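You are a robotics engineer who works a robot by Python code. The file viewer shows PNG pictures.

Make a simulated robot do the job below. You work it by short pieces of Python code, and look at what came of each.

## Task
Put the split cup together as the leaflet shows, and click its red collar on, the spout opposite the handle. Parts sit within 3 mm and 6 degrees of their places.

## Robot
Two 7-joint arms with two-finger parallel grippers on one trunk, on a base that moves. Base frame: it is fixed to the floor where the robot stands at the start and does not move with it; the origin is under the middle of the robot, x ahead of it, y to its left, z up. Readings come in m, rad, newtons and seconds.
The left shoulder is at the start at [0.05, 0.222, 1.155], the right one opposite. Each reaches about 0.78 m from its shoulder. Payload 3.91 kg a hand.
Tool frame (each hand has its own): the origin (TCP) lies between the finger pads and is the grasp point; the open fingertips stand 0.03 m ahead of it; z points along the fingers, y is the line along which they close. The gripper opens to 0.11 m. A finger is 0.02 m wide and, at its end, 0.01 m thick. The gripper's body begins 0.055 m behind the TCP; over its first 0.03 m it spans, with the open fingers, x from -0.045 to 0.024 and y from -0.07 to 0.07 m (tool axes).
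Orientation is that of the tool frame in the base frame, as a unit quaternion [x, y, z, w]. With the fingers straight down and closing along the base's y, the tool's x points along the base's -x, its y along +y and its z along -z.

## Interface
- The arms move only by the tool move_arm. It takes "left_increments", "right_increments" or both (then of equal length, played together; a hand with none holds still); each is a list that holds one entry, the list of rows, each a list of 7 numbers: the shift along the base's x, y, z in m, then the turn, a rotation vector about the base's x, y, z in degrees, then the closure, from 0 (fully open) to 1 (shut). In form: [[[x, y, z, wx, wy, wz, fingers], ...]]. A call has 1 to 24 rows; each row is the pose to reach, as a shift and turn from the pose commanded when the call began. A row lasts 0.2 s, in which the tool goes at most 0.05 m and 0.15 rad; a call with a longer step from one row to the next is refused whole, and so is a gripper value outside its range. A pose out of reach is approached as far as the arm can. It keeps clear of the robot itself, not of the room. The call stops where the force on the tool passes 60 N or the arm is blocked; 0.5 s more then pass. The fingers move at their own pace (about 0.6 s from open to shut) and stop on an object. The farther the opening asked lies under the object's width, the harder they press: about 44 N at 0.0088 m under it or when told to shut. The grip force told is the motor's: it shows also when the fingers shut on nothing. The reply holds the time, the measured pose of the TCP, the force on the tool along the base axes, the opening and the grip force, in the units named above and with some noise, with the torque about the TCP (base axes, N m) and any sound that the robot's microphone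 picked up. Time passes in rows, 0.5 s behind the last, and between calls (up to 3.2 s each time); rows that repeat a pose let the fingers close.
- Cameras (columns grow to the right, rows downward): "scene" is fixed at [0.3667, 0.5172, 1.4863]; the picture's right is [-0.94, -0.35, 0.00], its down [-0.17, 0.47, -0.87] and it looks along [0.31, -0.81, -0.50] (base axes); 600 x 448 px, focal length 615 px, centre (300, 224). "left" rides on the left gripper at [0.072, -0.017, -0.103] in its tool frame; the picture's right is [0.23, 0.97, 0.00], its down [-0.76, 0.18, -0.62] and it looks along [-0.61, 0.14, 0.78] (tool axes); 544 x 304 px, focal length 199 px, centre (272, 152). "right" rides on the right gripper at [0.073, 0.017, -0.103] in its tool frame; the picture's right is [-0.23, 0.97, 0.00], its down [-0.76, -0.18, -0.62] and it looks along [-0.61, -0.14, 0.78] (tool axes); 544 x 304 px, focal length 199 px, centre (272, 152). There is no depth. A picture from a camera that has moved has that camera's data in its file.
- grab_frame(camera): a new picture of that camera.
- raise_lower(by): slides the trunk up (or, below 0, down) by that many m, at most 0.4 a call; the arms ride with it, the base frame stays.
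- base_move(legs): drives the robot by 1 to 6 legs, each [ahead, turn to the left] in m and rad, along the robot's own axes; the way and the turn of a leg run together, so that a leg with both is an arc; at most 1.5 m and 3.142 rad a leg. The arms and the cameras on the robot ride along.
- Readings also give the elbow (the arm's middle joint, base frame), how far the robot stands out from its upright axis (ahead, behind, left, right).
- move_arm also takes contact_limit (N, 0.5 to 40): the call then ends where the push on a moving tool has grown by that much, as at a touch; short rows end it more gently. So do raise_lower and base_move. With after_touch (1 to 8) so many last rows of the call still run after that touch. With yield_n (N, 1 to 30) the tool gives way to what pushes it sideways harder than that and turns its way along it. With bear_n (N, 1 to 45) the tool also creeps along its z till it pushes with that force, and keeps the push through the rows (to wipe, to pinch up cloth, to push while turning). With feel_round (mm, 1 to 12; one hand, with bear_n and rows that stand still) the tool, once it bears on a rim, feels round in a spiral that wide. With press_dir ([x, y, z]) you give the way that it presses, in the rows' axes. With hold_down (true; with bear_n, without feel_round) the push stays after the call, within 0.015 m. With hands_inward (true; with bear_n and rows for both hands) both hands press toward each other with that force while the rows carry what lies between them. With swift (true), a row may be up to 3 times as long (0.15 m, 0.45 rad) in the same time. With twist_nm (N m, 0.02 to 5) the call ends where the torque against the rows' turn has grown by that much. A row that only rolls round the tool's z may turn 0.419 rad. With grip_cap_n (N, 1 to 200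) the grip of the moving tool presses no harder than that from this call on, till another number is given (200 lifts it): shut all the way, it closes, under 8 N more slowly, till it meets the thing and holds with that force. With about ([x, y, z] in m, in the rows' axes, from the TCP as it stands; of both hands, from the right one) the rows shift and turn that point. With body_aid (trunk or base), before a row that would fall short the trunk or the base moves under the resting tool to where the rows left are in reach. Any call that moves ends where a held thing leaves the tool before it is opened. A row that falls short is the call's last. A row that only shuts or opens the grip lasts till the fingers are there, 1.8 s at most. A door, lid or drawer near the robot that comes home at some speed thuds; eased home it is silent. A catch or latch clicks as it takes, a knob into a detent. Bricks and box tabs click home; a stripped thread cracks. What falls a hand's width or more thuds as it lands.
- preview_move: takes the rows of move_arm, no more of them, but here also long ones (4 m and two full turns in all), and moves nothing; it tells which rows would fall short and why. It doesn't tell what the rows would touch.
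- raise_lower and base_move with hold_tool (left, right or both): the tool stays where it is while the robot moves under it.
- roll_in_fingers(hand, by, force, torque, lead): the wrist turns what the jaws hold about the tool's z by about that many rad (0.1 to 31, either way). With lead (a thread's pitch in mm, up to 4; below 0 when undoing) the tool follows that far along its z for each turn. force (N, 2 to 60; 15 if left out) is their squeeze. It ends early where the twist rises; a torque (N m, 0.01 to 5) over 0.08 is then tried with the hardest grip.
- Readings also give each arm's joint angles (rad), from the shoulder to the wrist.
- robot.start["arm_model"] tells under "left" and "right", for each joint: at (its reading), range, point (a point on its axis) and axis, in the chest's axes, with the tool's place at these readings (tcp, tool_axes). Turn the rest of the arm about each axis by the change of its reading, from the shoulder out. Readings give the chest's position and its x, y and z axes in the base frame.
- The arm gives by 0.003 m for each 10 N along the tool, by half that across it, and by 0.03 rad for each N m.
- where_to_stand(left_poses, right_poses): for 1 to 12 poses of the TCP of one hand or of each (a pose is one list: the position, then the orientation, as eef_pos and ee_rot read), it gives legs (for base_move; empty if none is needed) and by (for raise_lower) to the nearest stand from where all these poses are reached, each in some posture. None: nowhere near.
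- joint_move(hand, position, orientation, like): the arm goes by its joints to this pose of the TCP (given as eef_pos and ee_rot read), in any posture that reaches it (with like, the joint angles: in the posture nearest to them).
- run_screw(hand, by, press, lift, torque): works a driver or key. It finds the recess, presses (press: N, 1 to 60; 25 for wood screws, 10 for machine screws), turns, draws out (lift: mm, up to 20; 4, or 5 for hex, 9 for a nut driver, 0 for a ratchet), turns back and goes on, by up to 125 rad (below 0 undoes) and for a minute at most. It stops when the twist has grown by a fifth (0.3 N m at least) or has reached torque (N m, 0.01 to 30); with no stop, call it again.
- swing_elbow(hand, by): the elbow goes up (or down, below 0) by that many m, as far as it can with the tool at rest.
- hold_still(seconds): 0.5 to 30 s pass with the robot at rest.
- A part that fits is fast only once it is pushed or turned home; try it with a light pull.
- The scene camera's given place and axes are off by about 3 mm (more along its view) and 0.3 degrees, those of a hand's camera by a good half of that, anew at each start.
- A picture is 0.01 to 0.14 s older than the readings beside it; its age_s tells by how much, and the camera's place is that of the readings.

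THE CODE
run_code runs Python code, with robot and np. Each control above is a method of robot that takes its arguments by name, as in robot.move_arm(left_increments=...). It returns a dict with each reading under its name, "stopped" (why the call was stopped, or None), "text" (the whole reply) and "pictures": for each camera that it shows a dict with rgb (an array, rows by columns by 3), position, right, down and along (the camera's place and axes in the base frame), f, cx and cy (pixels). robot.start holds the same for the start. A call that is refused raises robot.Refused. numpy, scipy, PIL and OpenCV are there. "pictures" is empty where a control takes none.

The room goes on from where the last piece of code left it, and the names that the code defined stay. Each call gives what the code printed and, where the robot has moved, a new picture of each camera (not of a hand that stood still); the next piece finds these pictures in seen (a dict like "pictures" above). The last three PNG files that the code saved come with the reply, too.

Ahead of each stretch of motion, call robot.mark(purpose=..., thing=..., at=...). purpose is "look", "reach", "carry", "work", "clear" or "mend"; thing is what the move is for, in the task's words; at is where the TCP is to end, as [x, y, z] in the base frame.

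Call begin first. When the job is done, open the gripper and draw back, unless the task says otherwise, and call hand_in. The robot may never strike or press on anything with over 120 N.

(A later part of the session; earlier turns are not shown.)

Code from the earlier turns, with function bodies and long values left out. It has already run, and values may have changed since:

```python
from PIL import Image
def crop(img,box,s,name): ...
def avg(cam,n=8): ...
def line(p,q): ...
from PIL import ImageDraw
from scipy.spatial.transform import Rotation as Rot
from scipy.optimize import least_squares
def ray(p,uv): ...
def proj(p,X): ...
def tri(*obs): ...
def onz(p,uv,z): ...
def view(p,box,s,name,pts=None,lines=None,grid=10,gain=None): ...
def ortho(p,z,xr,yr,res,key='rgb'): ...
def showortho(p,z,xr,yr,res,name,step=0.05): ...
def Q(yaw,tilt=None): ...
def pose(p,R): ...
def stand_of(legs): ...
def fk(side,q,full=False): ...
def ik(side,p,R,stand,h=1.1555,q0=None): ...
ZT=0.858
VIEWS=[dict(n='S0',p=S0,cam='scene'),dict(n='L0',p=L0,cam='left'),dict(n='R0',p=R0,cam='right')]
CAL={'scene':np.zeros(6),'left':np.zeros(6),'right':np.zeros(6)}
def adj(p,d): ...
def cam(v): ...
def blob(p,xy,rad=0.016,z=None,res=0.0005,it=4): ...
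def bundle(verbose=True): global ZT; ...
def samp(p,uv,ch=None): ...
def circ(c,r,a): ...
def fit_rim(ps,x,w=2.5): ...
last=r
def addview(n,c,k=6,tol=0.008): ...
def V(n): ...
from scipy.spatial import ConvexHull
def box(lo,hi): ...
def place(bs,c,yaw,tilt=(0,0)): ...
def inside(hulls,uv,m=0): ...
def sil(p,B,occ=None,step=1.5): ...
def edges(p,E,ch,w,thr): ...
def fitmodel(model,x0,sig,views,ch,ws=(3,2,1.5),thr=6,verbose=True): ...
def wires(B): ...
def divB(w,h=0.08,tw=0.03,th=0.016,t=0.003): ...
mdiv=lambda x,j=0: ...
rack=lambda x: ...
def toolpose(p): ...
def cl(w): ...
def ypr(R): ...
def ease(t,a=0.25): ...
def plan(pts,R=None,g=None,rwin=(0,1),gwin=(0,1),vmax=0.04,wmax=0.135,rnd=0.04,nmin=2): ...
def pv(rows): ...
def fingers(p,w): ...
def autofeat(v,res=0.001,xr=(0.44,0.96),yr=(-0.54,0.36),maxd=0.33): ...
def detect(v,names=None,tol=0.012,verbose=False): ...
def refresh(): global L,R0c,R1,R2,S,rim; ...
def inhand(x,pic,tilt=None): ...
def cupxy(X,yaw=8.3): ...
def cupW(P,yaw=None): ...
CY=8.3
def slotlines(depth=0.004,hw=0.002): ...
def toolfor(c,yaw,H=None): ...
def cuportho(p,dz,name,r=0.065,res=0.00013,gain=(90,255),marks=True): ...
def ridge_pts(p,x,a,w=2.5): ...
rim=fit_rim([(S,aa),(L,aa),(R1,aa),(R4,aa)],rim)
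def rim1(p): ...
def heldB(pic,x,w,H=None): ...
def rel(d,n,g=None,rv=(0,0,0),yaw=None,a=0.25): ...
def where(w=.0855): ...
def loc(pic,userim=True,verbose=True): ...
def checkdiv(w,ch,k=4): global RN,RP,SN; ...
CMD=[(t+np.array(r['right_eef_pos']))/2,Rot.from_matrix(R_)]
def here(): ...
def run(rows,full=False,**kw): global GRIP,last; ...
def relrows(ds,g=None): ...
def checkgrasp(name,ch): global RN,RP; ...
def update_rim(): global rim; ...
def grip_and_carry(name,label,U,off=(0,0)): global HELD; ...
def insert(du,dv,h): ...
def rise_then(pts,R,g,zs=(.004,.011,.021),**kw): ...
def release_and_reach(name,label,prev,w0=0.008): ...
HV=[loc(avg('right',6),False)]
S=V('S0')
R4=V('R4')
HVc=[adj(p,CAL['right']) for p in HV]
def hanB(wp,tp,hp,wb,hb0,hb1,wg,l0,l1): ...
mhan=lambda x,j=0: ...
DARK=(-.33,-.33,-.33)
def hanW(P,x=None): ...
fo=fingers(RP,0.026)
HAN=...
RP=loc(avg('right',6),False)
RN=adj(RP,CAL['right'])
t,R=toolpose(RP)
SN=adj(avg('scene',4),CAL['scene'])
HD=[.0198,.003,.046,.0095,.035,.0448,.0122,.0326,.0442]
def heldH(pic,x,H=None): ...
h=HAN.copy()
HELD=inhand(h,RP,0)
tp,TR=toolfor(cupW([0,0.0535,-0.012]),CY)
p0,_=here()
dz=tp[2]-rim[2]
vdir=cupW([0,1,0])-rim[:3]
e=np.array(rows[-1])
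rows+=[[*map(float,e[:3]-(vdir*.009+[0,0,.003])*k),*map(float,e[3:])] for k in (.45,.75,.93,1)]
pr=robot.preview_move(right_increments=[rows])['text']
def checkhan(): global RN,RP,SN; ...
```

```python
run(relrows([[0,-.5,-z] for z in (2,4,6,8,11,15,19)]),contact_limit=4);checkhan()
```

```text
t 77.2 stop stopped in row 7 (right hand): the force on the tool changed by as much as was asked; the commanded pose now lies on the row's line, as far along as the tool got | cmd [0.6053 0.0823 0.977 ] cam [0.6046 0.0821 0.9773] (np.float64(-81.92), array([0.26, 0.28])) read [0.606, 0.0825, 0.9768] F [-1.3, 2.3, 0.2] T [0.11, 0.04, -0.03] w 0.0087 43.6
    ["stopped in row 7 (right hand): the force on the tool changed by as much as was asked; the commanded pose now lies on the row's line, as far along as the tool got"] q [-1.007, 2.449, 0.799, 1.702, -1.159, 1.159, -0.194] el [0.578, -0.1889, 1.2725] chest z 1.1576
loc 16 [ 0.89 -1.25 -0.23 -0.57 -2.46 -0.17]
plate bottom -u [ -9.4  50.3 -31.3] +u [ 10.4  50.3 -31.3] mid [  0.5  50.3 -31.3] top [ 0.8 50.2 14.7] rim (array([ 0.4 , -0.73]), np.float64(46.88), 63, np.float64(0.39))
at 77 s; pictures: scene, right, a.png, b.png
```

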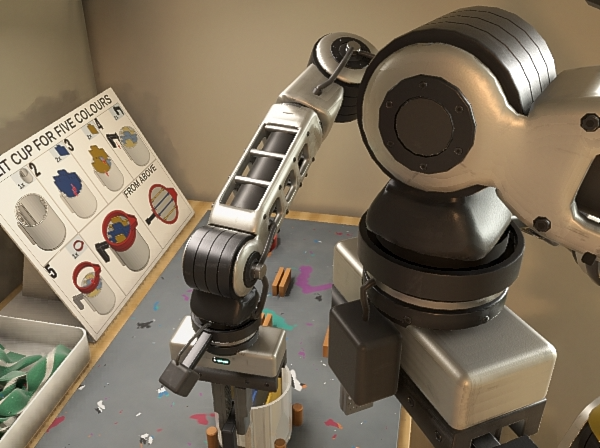

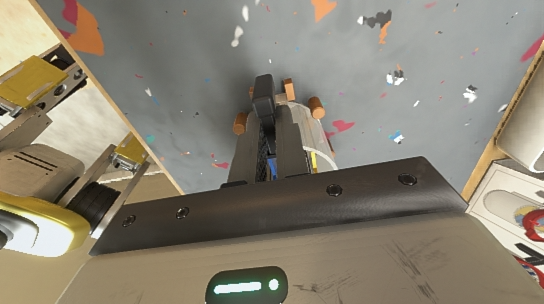

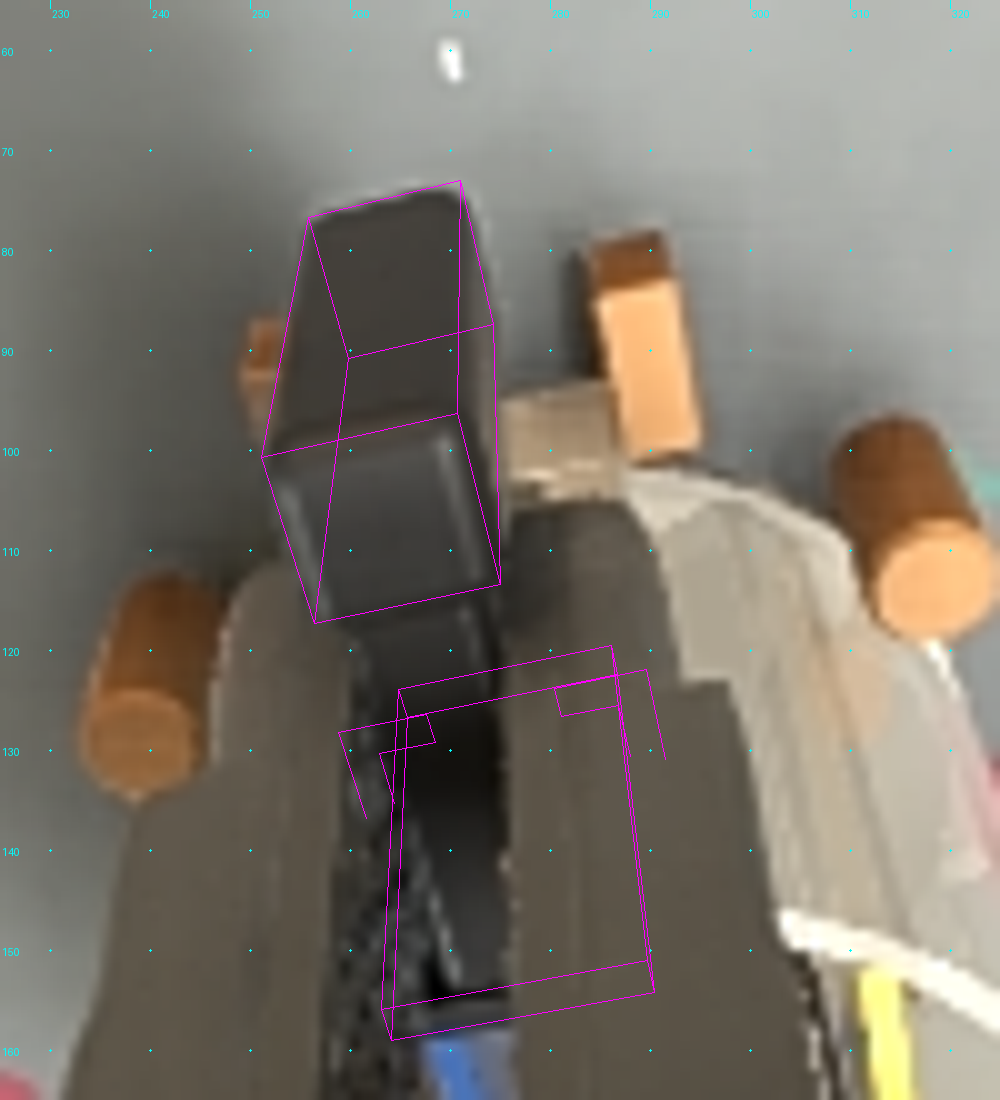

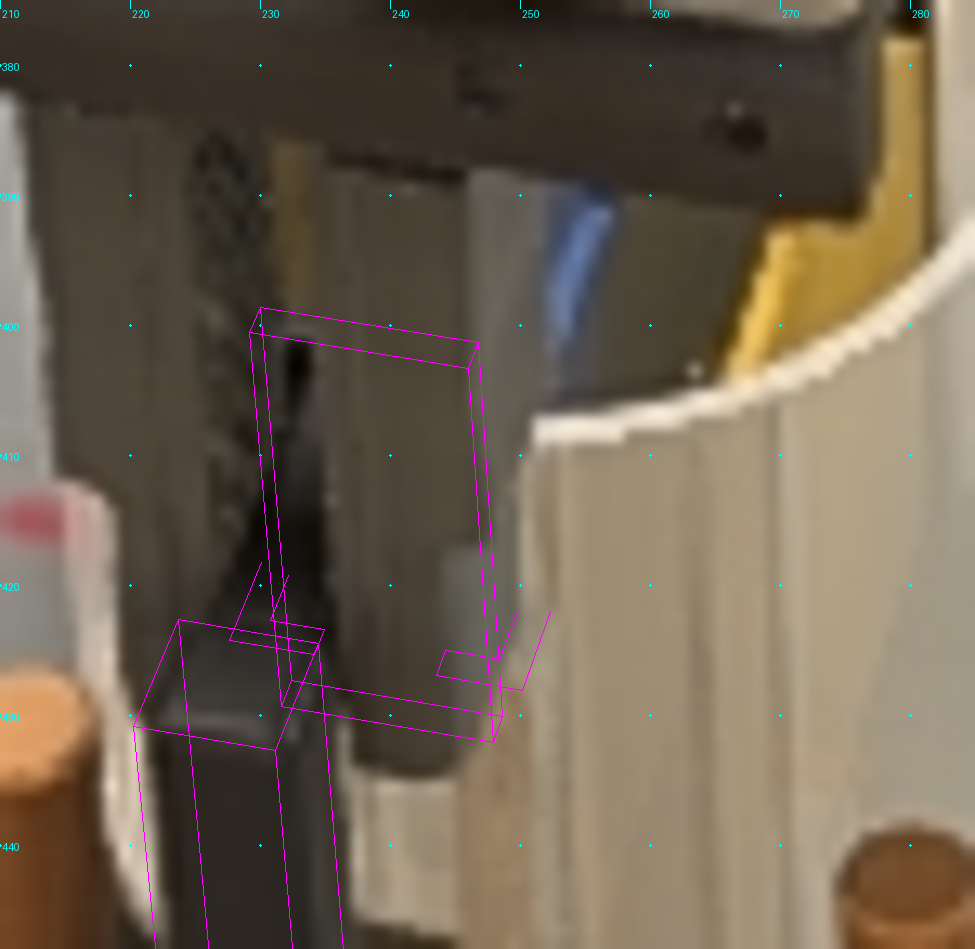

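```python
robot.mark(purpose='work',thing='handle',at=list(map(float,CMD[0]-[0,0,.035])))
run(relrows([[-.3,1.3,-z] for z in (2,6,11,16,21,26,30,33,36,39,42,45)]),contact_limit=8);checkhan()
```

```text
t 79.8 stop stopped in row 11 (right hand): the force on the tool changed by as much as was asked; the commanded pose now lies on the row's line, as far along as the tool got | cmd [0.6057 0.0815 0.9451] cam [0.6059 0.0811 0.9454] (np.float64(-81.94), array([0.15, 0.23])) read [0.6056, 0.082, 0.9447] F [-0.9, 0.8, 2.7] T [0.03, -0.04, 0.0] w 0.0087 44.1
    ["stopped in row 11 (right hand): the force on the tool changed by as much as was asked; the commanded pose now lies on the row's line, as far along as the tool got"] q [-1.065, 2.47, 0.768, 1.696, -1.192, 1.086, -0.18] el [0.5786, -0.1734, 1.259] chest z 1.1575
loc 12 [-1.04 -1.18 -1.06  2.38 -1.15  1.03]
plate bottom -u [ -9.6  50.3 -62.7] +u [ 10.2  50.3 -62.7] mid [  0.3  50.3 -62.7] top [  0.4  50.1 -16.7] rim (array([-0.99, -0.11]), np.float64(45.15), 44, np.float64(0.87))
at 80 s; pictures: scene, right, a.png, b.png
```

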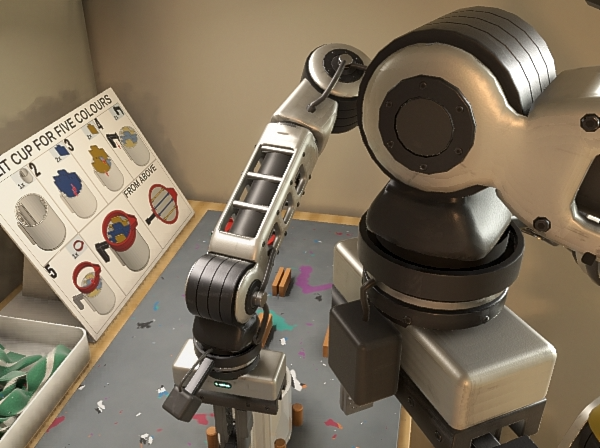

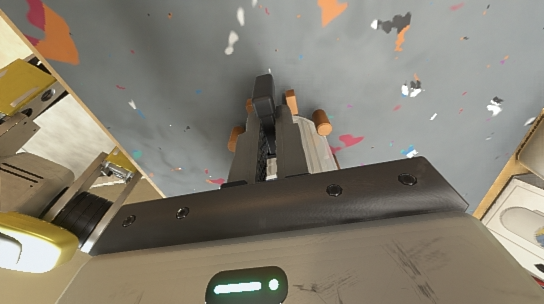

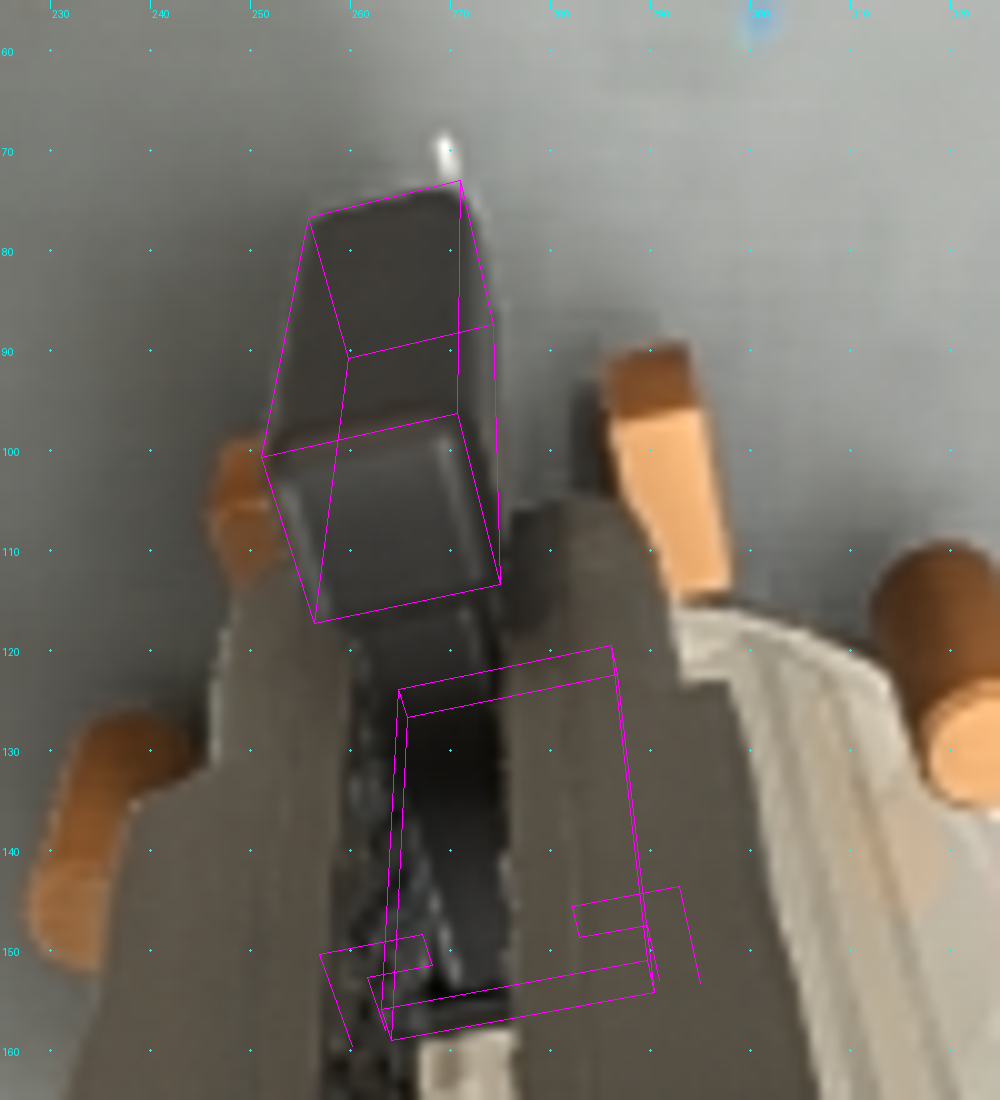

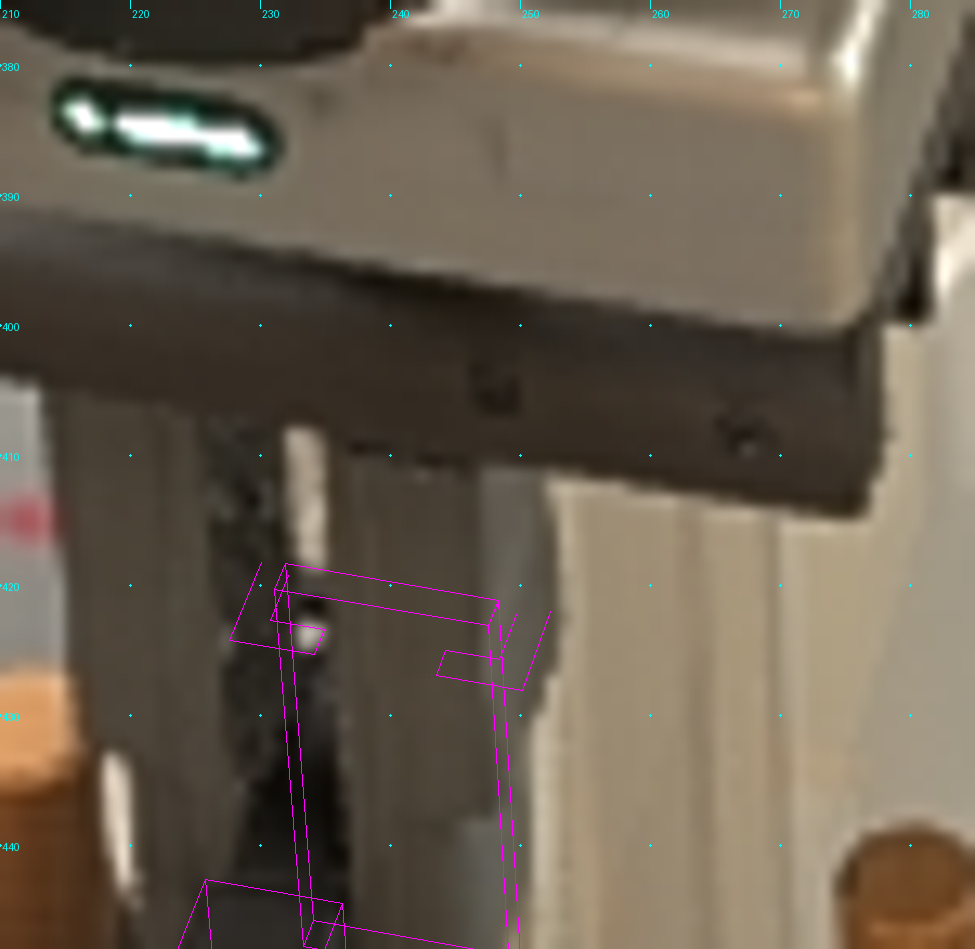

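```python
run(relrows([[0,0,-2],[0,0,-4],[0,0,-4.5]]));checkhan()
```

```text
t 80.7 stop None | cmd [0.6057 0.0815 0.9406] cam [0.6058 0.0811 0.9452] (np.float64(-81.95), array([0.14, 0.13])) read [0.6056, 0.082, 0.9446] F [-1.1, 1.2, 10.6] T [-0.2, -0.02, 0.0] w 0.0087 44.1
    [] q [-1.066, 2.471, 0.766, 1.695, -1.192, 1.084, -0.18] el [0.5769, -0.1754, 1.263] chest z 1.1577
loc 13 [-1.17 -1.14 -1.07  2.73 -0.95  0.97]
plate bottom -u [ -9.7  50.3 -62.9] +u [ 10.1  50.3 -62.9] mid [  0.2  50.3 -62.9] top [  0.2  50.2 -16.9] rim (array([ 0.01, -0.7 ]), np.float64(46.19), 46, np.float64(0.81))
at 81 s; pictures: scene, a.png, b.png
```

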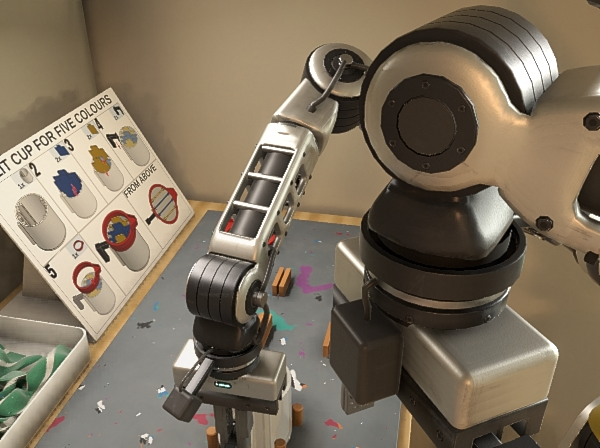

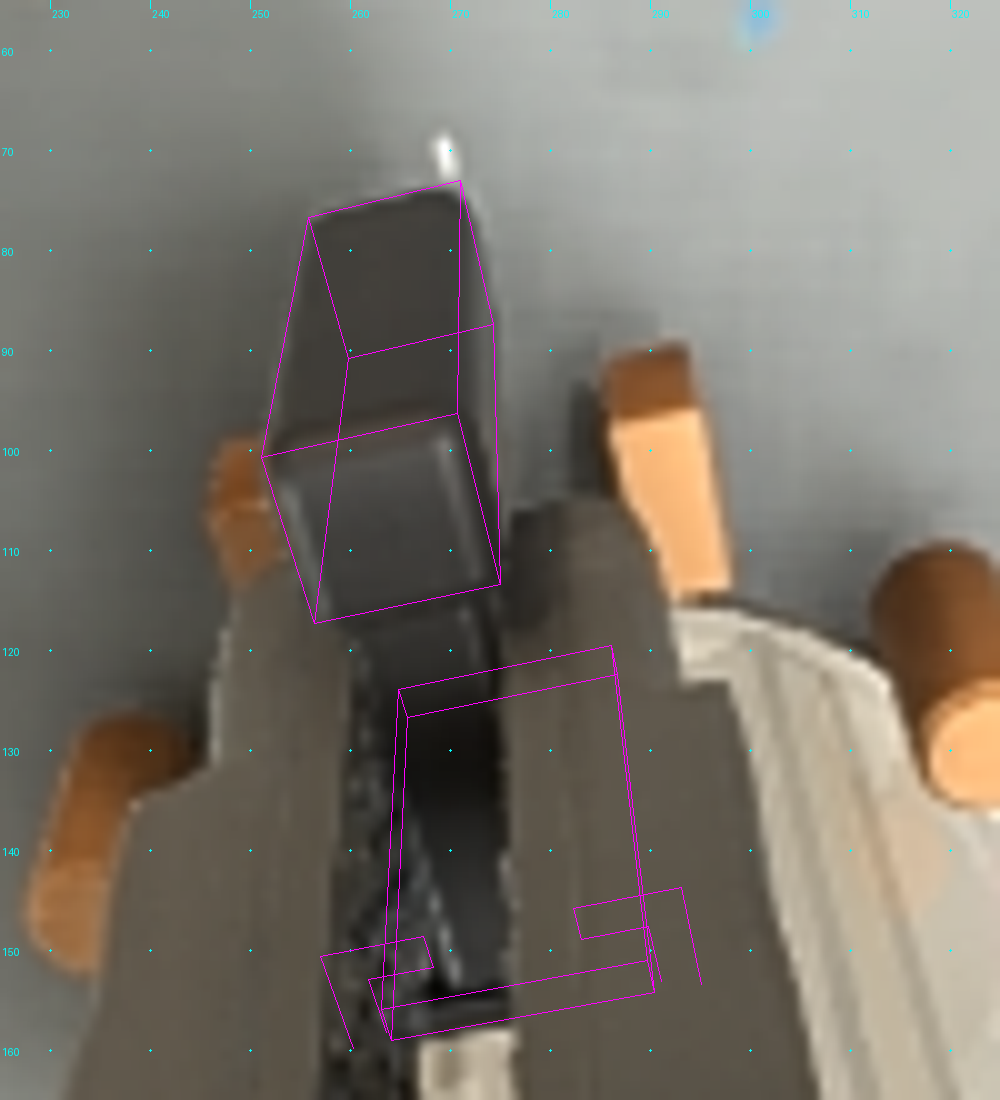

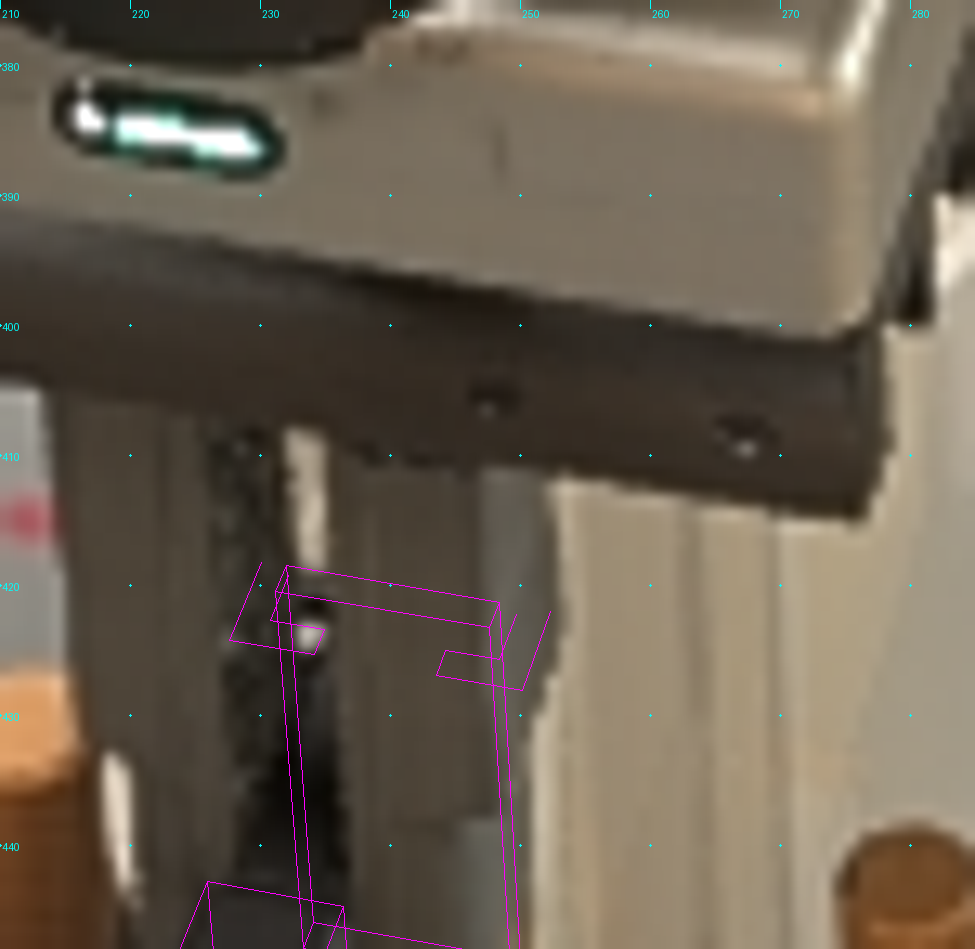

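```python
R5=adj(loc([v for v in VIEWS if v['n']=='R5'][0]['p'],False),CAL['right']);R1=V('R1');L=V('L0')
RED=(.8,-.4,-.4)
def ringsil(p,c,Rm,ro,ri,h,rb=None,occ=None,n=120):
    # silhouette samples of a ring: rows (which, angle, u, v, nx, ny)
    a=np.linspace(0,2*np.pi,n,endpoint=False);out=[];camL=Rm.inv().apply(p['position']-c)
    HO=[ConvexHull(proj(p,b)) for b in occ] if occ is not None else [];H_,W_=p['rgb'].shape[:2]
    for k,(r,z,sg,front) in enumerate([(ro,h,1,False),(ro,0,1,True),(ri,h,-1,False),(ri if rb is None else rb,0,-1,True)]):
        P_=circ([0,0,z],r,a);N=sg*np.c_[np.cos(a),np.sin(a),0*a];w=camL-P_;w/=np.linalg.norm(w,axis=1,keepdims=True);d=(w*N).sum(1)
        ok=d>0.06 if front else d<-0.06
        uv=proj(p,Rm.apply(P_)+c);t=proj(p,Rm.apply(circ([0,0,z],r,a+1e-3))+c)-uv;t/=np.linalg.norm(t,axis=1,keepdims=True);nn=np.c_[-t[:,1],t[:,0]]
        nn*=np.sign(((proj(p,Rm.apply(P_+N*1e-3)+c)-uv)*nn).sum(1))[:,None]
        ok&=~inside(HO,uv,1.5)&(uv.min(1)>3)&(uv[:,0]<W_-3)&(uv[:,1]<H_-3)
        if sg>0: ok&=np.abs((a+np.pi)%(2*np.pi)-np.pi)>0.62
        out+=[(k,a[i],0,0,*uv[i],*nn[i]) for i in np.where(ok)[0]]
    return np.array(out)
def fitring(posefn,x0,sig,views,ws=(4,2.5,1.5),verbose=True):
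    # posefn(x)->(c,R,ro,ri,h,rb)
    x=np.array(x0,float);sig=np.array(sig,float)
    for w in ws:
        O=[]
        for p,occ in views:
            E=ringsil(p,*posefn(x),occ=occ)
            if len(E): q,ok=edges(p,E,RED,w,8);O.append((p,E[ok],q[ok]))
        def f(x,rep=False):
            c,Rm,ro,ri,h,rb=posefn(x);r=[]
            for p,E,q in O:
                k=E[:,0].astype(int);rr=np.array([ro,ro,ri,rb])[k];X=np.c_[rr*np.cos(E[:,1]),rr*np.sin(E[:,1]),np.array([h,0,h,0])[k]]
                e=((proj(p,Rm.apply(X)+c)-q)*E[:,6:8]).sum(1);r.append(e if rep else np.sign(e)*np.sqrt(np.log1p((e/.4)**2)))
            return r if rep else np.concatenate(r+[(x-x0)/sig])
        s=least_squares(f,x,x_scale=sig);x=s.x
    if verbose: print(' ring',x,'+-',np.sqrt(np.diag(np.linalg.inv(s.jac.T@s.jac))),[(len(e),float(np.median(np.abs(e)).round(2))) for e in f(x,True) if len(e)])
    return x
SP=-21
COL=fitring(lambda x:(x[:3],Rot.from_euler('z',SP,degrees=True),*x[3:7]),[0.81,-0.40,ZT,.052,.044,.02,.049],[.005,.005,.0004,.003,.003,.004,.003],[(S,None),(R1,None),(R5,fingers([v for v in VIEWS if v['n']=='R5'][0]['p'],0.015))],ws=(6,4,2.5,1.5))
zt=COL[2]+COL[5]
def colortho(p,z,name):
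    res=0.00018;r=.09;im=Image.fromarray(ortho(p,z,(COL[0]-r,COL[0]+r),(COL[1]-r,COL[1]+r),res));d=ImageDraw.Draw(im);c=r/res
    for rr in (COL[3],COL[4],.07): d.ellipse([c-rr/res,c-rr/res,c+rr/res,c+rr/res],outline=(0,255,255))
    for a in range(-60,20,10):
        e=(c+np.sin(np.radians(a))*.08/res,c+np.cos(np.radians(a))*.08/res);d.line([(c,c),e],fill=(0,255,255));d.text(e,str(a),fill=(255,255,0))
    im.save(name)
colortho(S,zt,'a.png');colortho(R1,zt,'b.png');colortho(R5,zt,'c.png')
```

```text
loc 4 [ 0.06 -1.46 -0.11  1.18 -0.21  0.72]
 ring [ 0.8102 -0.3987  0.8671  0.0519  0.0445  0.0198  0.049 ] +- [0.0002 0.0002 0.0002 0.0001 0.0001 0.0002 0.0002] [(188, 0.1), (156, 0.1), (79, 0.14)]
at 81 s; pictures: a.png, b.png, c.png
```

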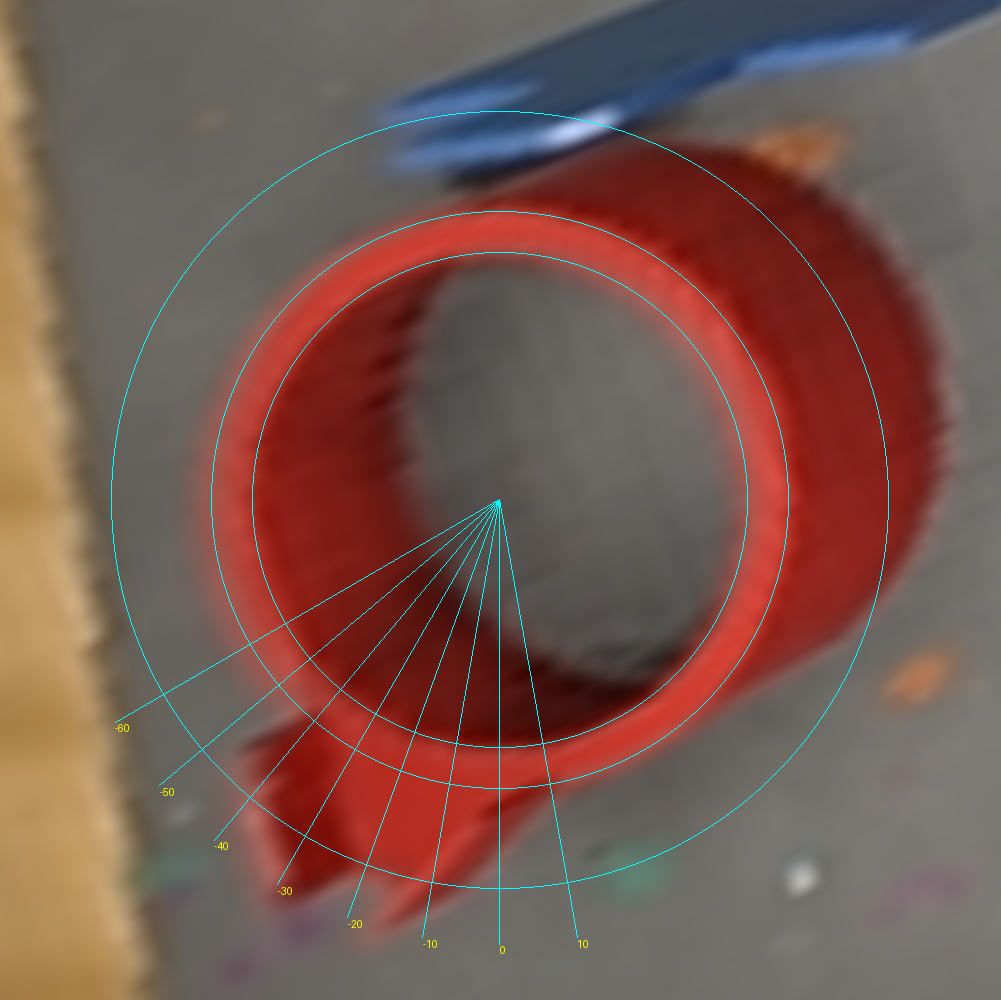

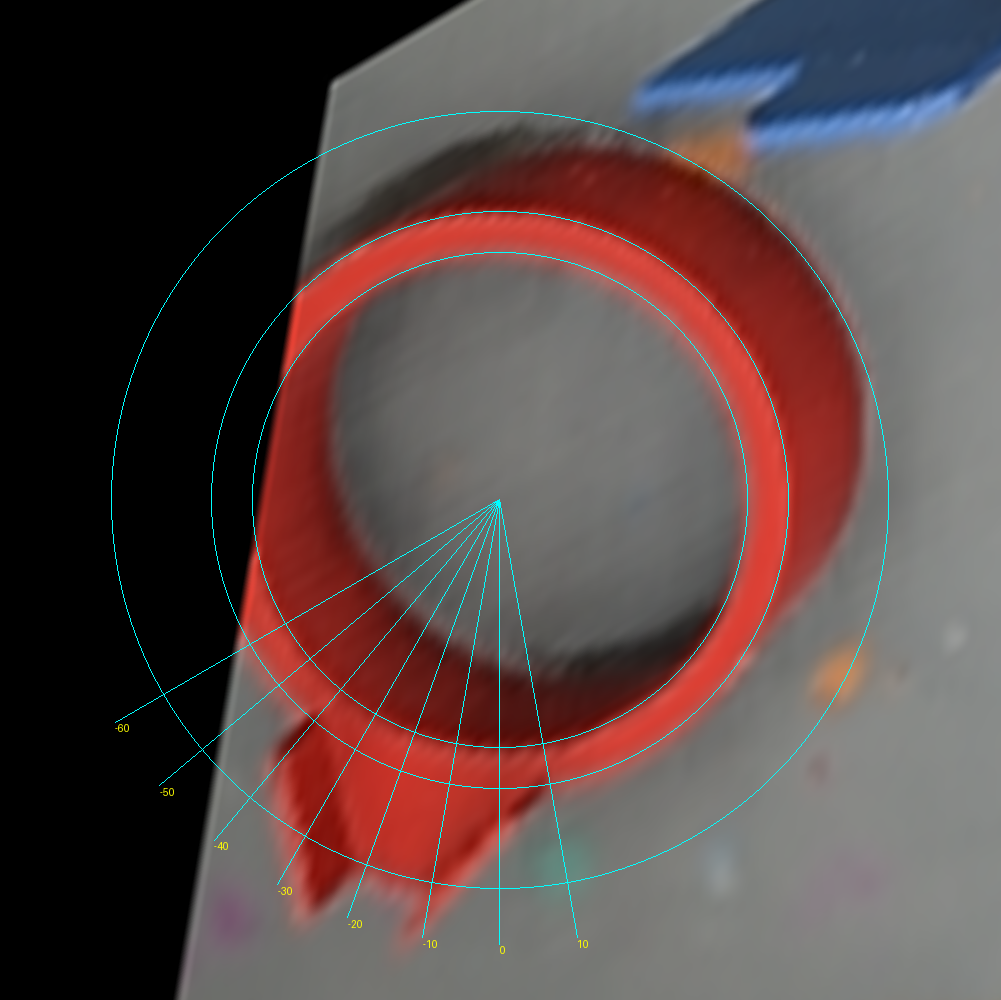

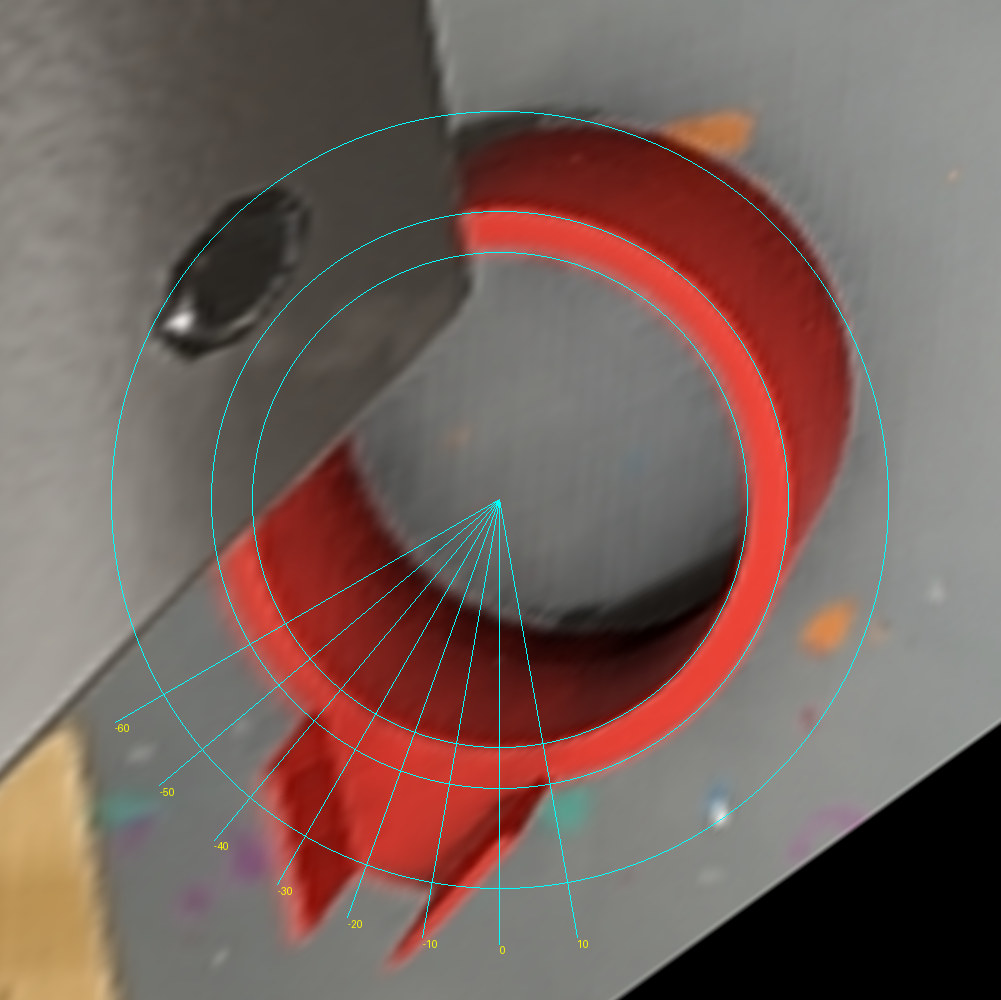

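```python
def fromo(p,px): return (p,proj(p,[COL[0]+(px[1]-500)*.00018,COL[1]+(px[0]-500)*.00018,zt]))
A=tri(fromo(R1,(300,922)),fromo(R5,(297,943)),fromo(S,(283,908)));B=tri(fromo(R1,(403,948)),fromo(R5,(389,968)),fromo(S,(374,933)))
for X,e in (A,B): print(X,e,np.degrees(np.arctan2(X[1]-COL[1],X[0]-COL[0])),np.linalg.norm(X[:2]-COL[:2]))
m=(A[0]+B[0])/2;SP=np.degrees(np.arctan2(m[1]-COL[1],m[0]-COL[0]));print(SP)
TIPS=Rot.from_euler('z',-SP,degrees=True).apply(np.array([A[0],B[0]])-COL[:3]);print(TIPS)
p0,R0_=here()
for yaw in (-16,-35,-50):
  for z in (0.902,):
    d=np.array([COL[0],COL[1],z])-p0;rv=np.degrees((Q(yaw)*R0_.inv()).as_rotvec())
    rows=[[0,0,.09,0,0,0,0],[d[0],d[1],.03,*rv,0],[*d,*rv,0]]
    print(yaw,robot.preview_move(right_increments=[[list(map(float,r_)) for r_ in rows]])['text'])
    print(ik('right',[COL[0],COL[1],z],Q(yaw),(0.1098,-0.0756,43.8),q0=np.array([0.576, 1.96, -0.86, 1.0, -1.281, 1.283, -2.2])))
```

```text
[ 0.8783 -0.4271  0.8944] [array([ 0.34, -0.22]), array([-0.2 , -0.07]), array([-0.21, -0.38])] -22.64582020053965 0.07373185881198252
[ 0.8825 -0.4101  0.8945] [array([-0.52, -0.63]), array([ 0.43, -0.65]), array([-0.32, -0.24])] -8.96885629519038 0.0732116872186359
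-15.831661682899266
[[ 0.0732 -0.0087  0.0272]
 [ 0.0727  0.0087  0.0274]]
-16 every row is in reach
(array([ 0.6465,  1.5203, -0.844 ,  0.8403, -1.4685,  1.3973, -2.8029]), np.float64(0.00022381767523172805), array([ 0.5255, -0.3956,  1.1396]))
-35 every row is in reach
(array([ 0.6478,  1.5201, -0.8451,  0.84  , -1.4687,  1.3974, -2.4715]), np.float64(0.0001874000961070149), array([ 0.5255, -0.3955,  1.1396]))
-50 every row is in reach
(array([ 0.6488,  1.52  , -0.8459,  0.8397, -1.4687,  1.3975, -2.2099]), np.float64(0.00016456782069192987), array([ 0.5255, -0.3955,  1.1396]))
at 81 s; pictures: scene
```

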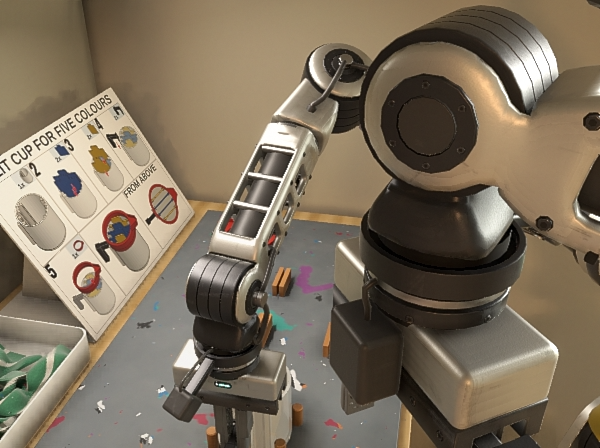

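```python
p0,_=here()
robot.mark(purpose='clear',thing='handle',at=[p0[0],p0[1],p0[2]+0.03])
run([[0,0,0.0045,0,0,0,1.0],[0,0,0.0045,0,0,0,cl(0.024)]])
p0,_=here();CG=-30;hv=np.array([COL[0],COL[1],0.928])
robot.mark(purpose='reach',thing='red collar',at=[float(COL[0]),float(COL[1]),0.902])
rows=rise_then([[p0[0],p0[1],1.055],[0.70,-0.15,1.04],[hv[0],hv[1],0.995],hv+[0,0,.012]],Q(CG),0.0,zs=(.006,.02),gwin=(0.2,0.7),rwin=(0.15,0.85),rnd=0.04,vmax=0.046)
e=rows[-1];rows+=[[e[0],e[1],e[2]-dz,*e[3:]] for dz in (.007,.011,.012)]
pr=robot.preview_move(right_increments=[rows])['text'];print(len(rows),pr)
def colpose(x): return (x[:3],Rot.from_euler('z',SP,degrees=True),*COL[3:7])
def checkcol():
    global RP,RN,SN
    RP=loc(avg('right',6),False);RN=adj(RP,CAL['right']);SN=adj(avg('scene',4),CAL['scene']);t,R=toolpose(RP);fo=fingers(RP,last['right_gripper_width']-.001)
    x=fitring(colpose,COL[:3],[.003,.003,.001],[(RN,fo)])
    print('tool',t,ypr(Rot.from_matrix(R)),'collar in tool frame: map',(R.T@(COL[:3]-t)*1000).round(1),'seen',(R.T@(x-t)*1000).round(1))
    a=np.linspace(0,6.29,90);Ls=[circ(x+[0,0,z],r_,a) for r_,z in ((COL[3],0),(COL[3],COL[5]),(COL[4],COL[5]))]
    view(RN,(150,30,400,190),5,'a.png',lines=Ls);view(SN,(200,180,300,270),9,'b.png');return x,t
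if 'every row' in pr:
    run(rows);xc,tc=checkcol();update_rim();view(SN,(200,340,305,448),9,'c.png',gain=(0,230))
```

```text
t 81.4 stop None | cmd [0.6057 0.0815 0.9451] cam [0.6048 0.0813 0.9446] (np.float64(-81.97), array([ 0.07, -0.02])) read [0.6054, 0.0807, 0.9442] F [0.7, -0.6, -0.2] T [-0.03, 0.02, 0.01] w 0.0238 0.1
    [] q [-1.061, 2.47, 0.763, 1.703, -1.196, 1.082, -0.175] el [0.5779, -0.1743, 1.2609] chest z 1.1571
22 every row is in reach
t 86.0 stop None | cmd [ 0.8102 -0.3987  0.928 ] cam [ 0.8094 -0.3981  0.9276] (np.float64(-30.05), array([ 0.08, -0.13])) read [0.8102, -0.3997, 0.9282] F [0.1, 0.4, -0.1] T [-0.02, 0.01, 0.01] w 0.11 0.0
    [] q [-0.693, 1.599, 0.475, 0.871, -1.41, 1.415, -2.55] el [0.5258, -0.3968, 1.1585] chest z 1.157
loc 1 [ 0.09  1.31  0.63 -0.85 -0.18  0.49]
 ring [ 0.8102 -0.3985  0.8677] +- [0.     0.     0.0001] [(164, 0.17)]
tool [ 0.8106 -0.3991  0.928 ] (np.float64(-30.08), array([ 0.06, -0.17])) collar in tool frame: map [ 0.6  0.1 60.9] seen [ 0.8  0.3 60.3]
rim shift (array([-0.11, -0.33]), np.float64(46.39), 90, np.float64(0.1))
at 86 s; pictures: scene, right, a.png, b.png, c.png
```

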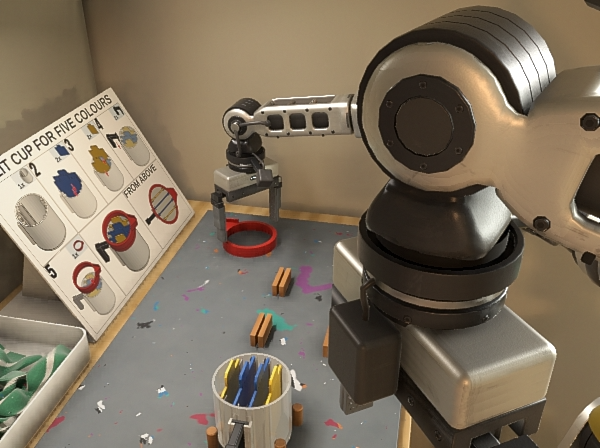

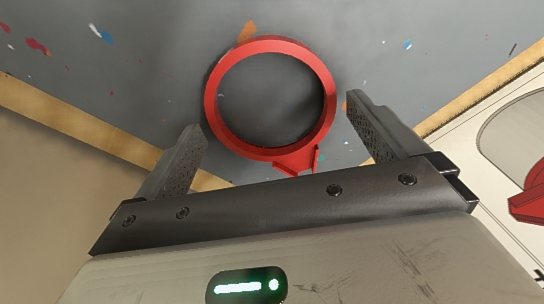

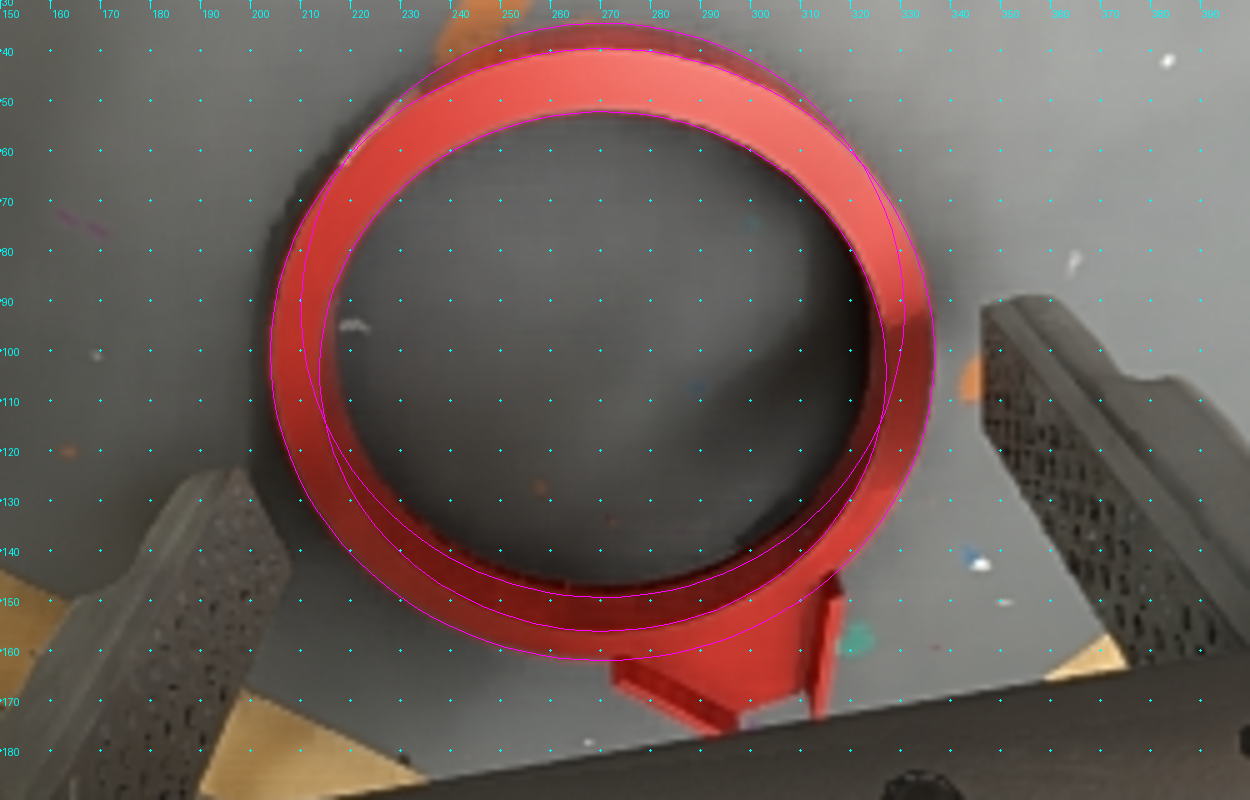

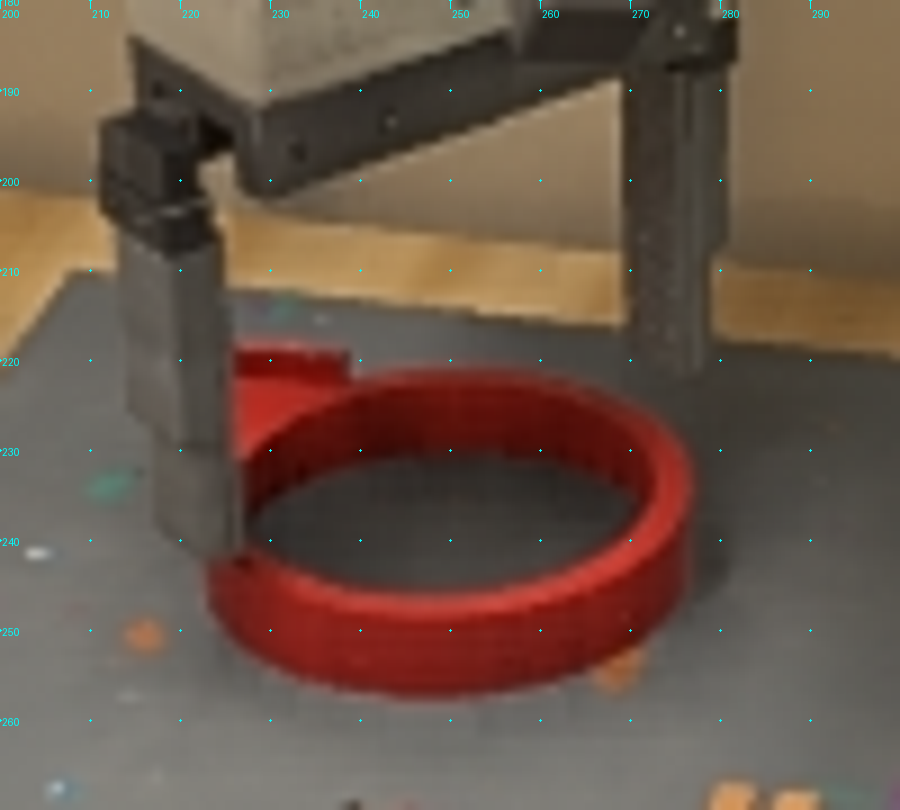

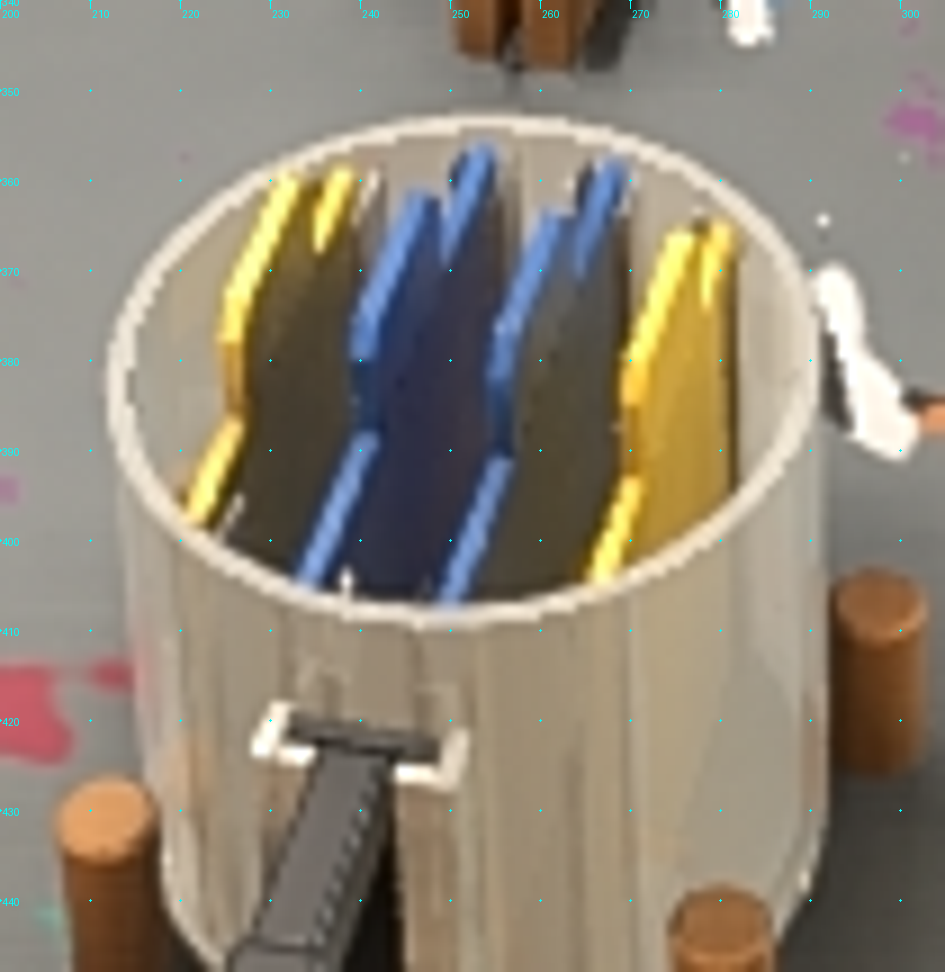

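```python
rows=[[0,0,-z/1000,0,0,0,0.0] for z in (5,10,15,20,24,25.5)]
r=run(rows,contact_limit=6)
if not r['stopped']:
    run([[0,0,0,0,0,0,1.0]])
xc,tc=checkcol()
```

```text
t 87.5 stop None | cmd [ 0.8102 -0.3987  0.9025] cam [ 0.8088 -0.399   0.9025] (np.float64(-30.13), array([ 0.2 , -0.17])) read [0.8098, -0.3967, 0.9022] F [0.1, 0.3, -0.5] T [-0.01, 0.0, 0.0] w 0.11 0.0
    [] q [-0.81, 1.639, 0.407, 0.853, -1.258, 1.3, -2.573] el [0.5304, -0.389, 1.1624] chest z 1.1569
t 88.5 stop None | cmd [ 0.8102 -0.3987  0.9025] cam [ 0.8089 -0.3989  0.9024] (np.float64(-30.14), array([ 0.18, -0.18])) read [0.8098, -0.3967, 0.9021] F [0.0, -0.4, 0.5] T [0.01, 0.0, 0.03] w 0.1031 43.6
    ['right_mean force: [0.07, 0.13, -0.19]'] q [-0.81, 1.639, 0.407, 0.853, -1.26, 1.299, -2.573] el [0.5304, -0.389, 1.1624] chest z 1.157
loc 1 [-0.08  0.56  0.33 -0.32 -0.16  0.18]
 ring [ 0.8097 -0.3989  0.8679] +- [0.     0.0001 0.0001] [(117, 0.18)]
tool [ 0.8093 -0.3995  0.9025] (np.float64(-30.15), array([ 0.17, -0.2 ])) collar in tool frame: map [-0.4  1.  35.4] seen [-0.   0.6 34.6]
at 89 s; pictures: scene, right, a.png, b.png
```

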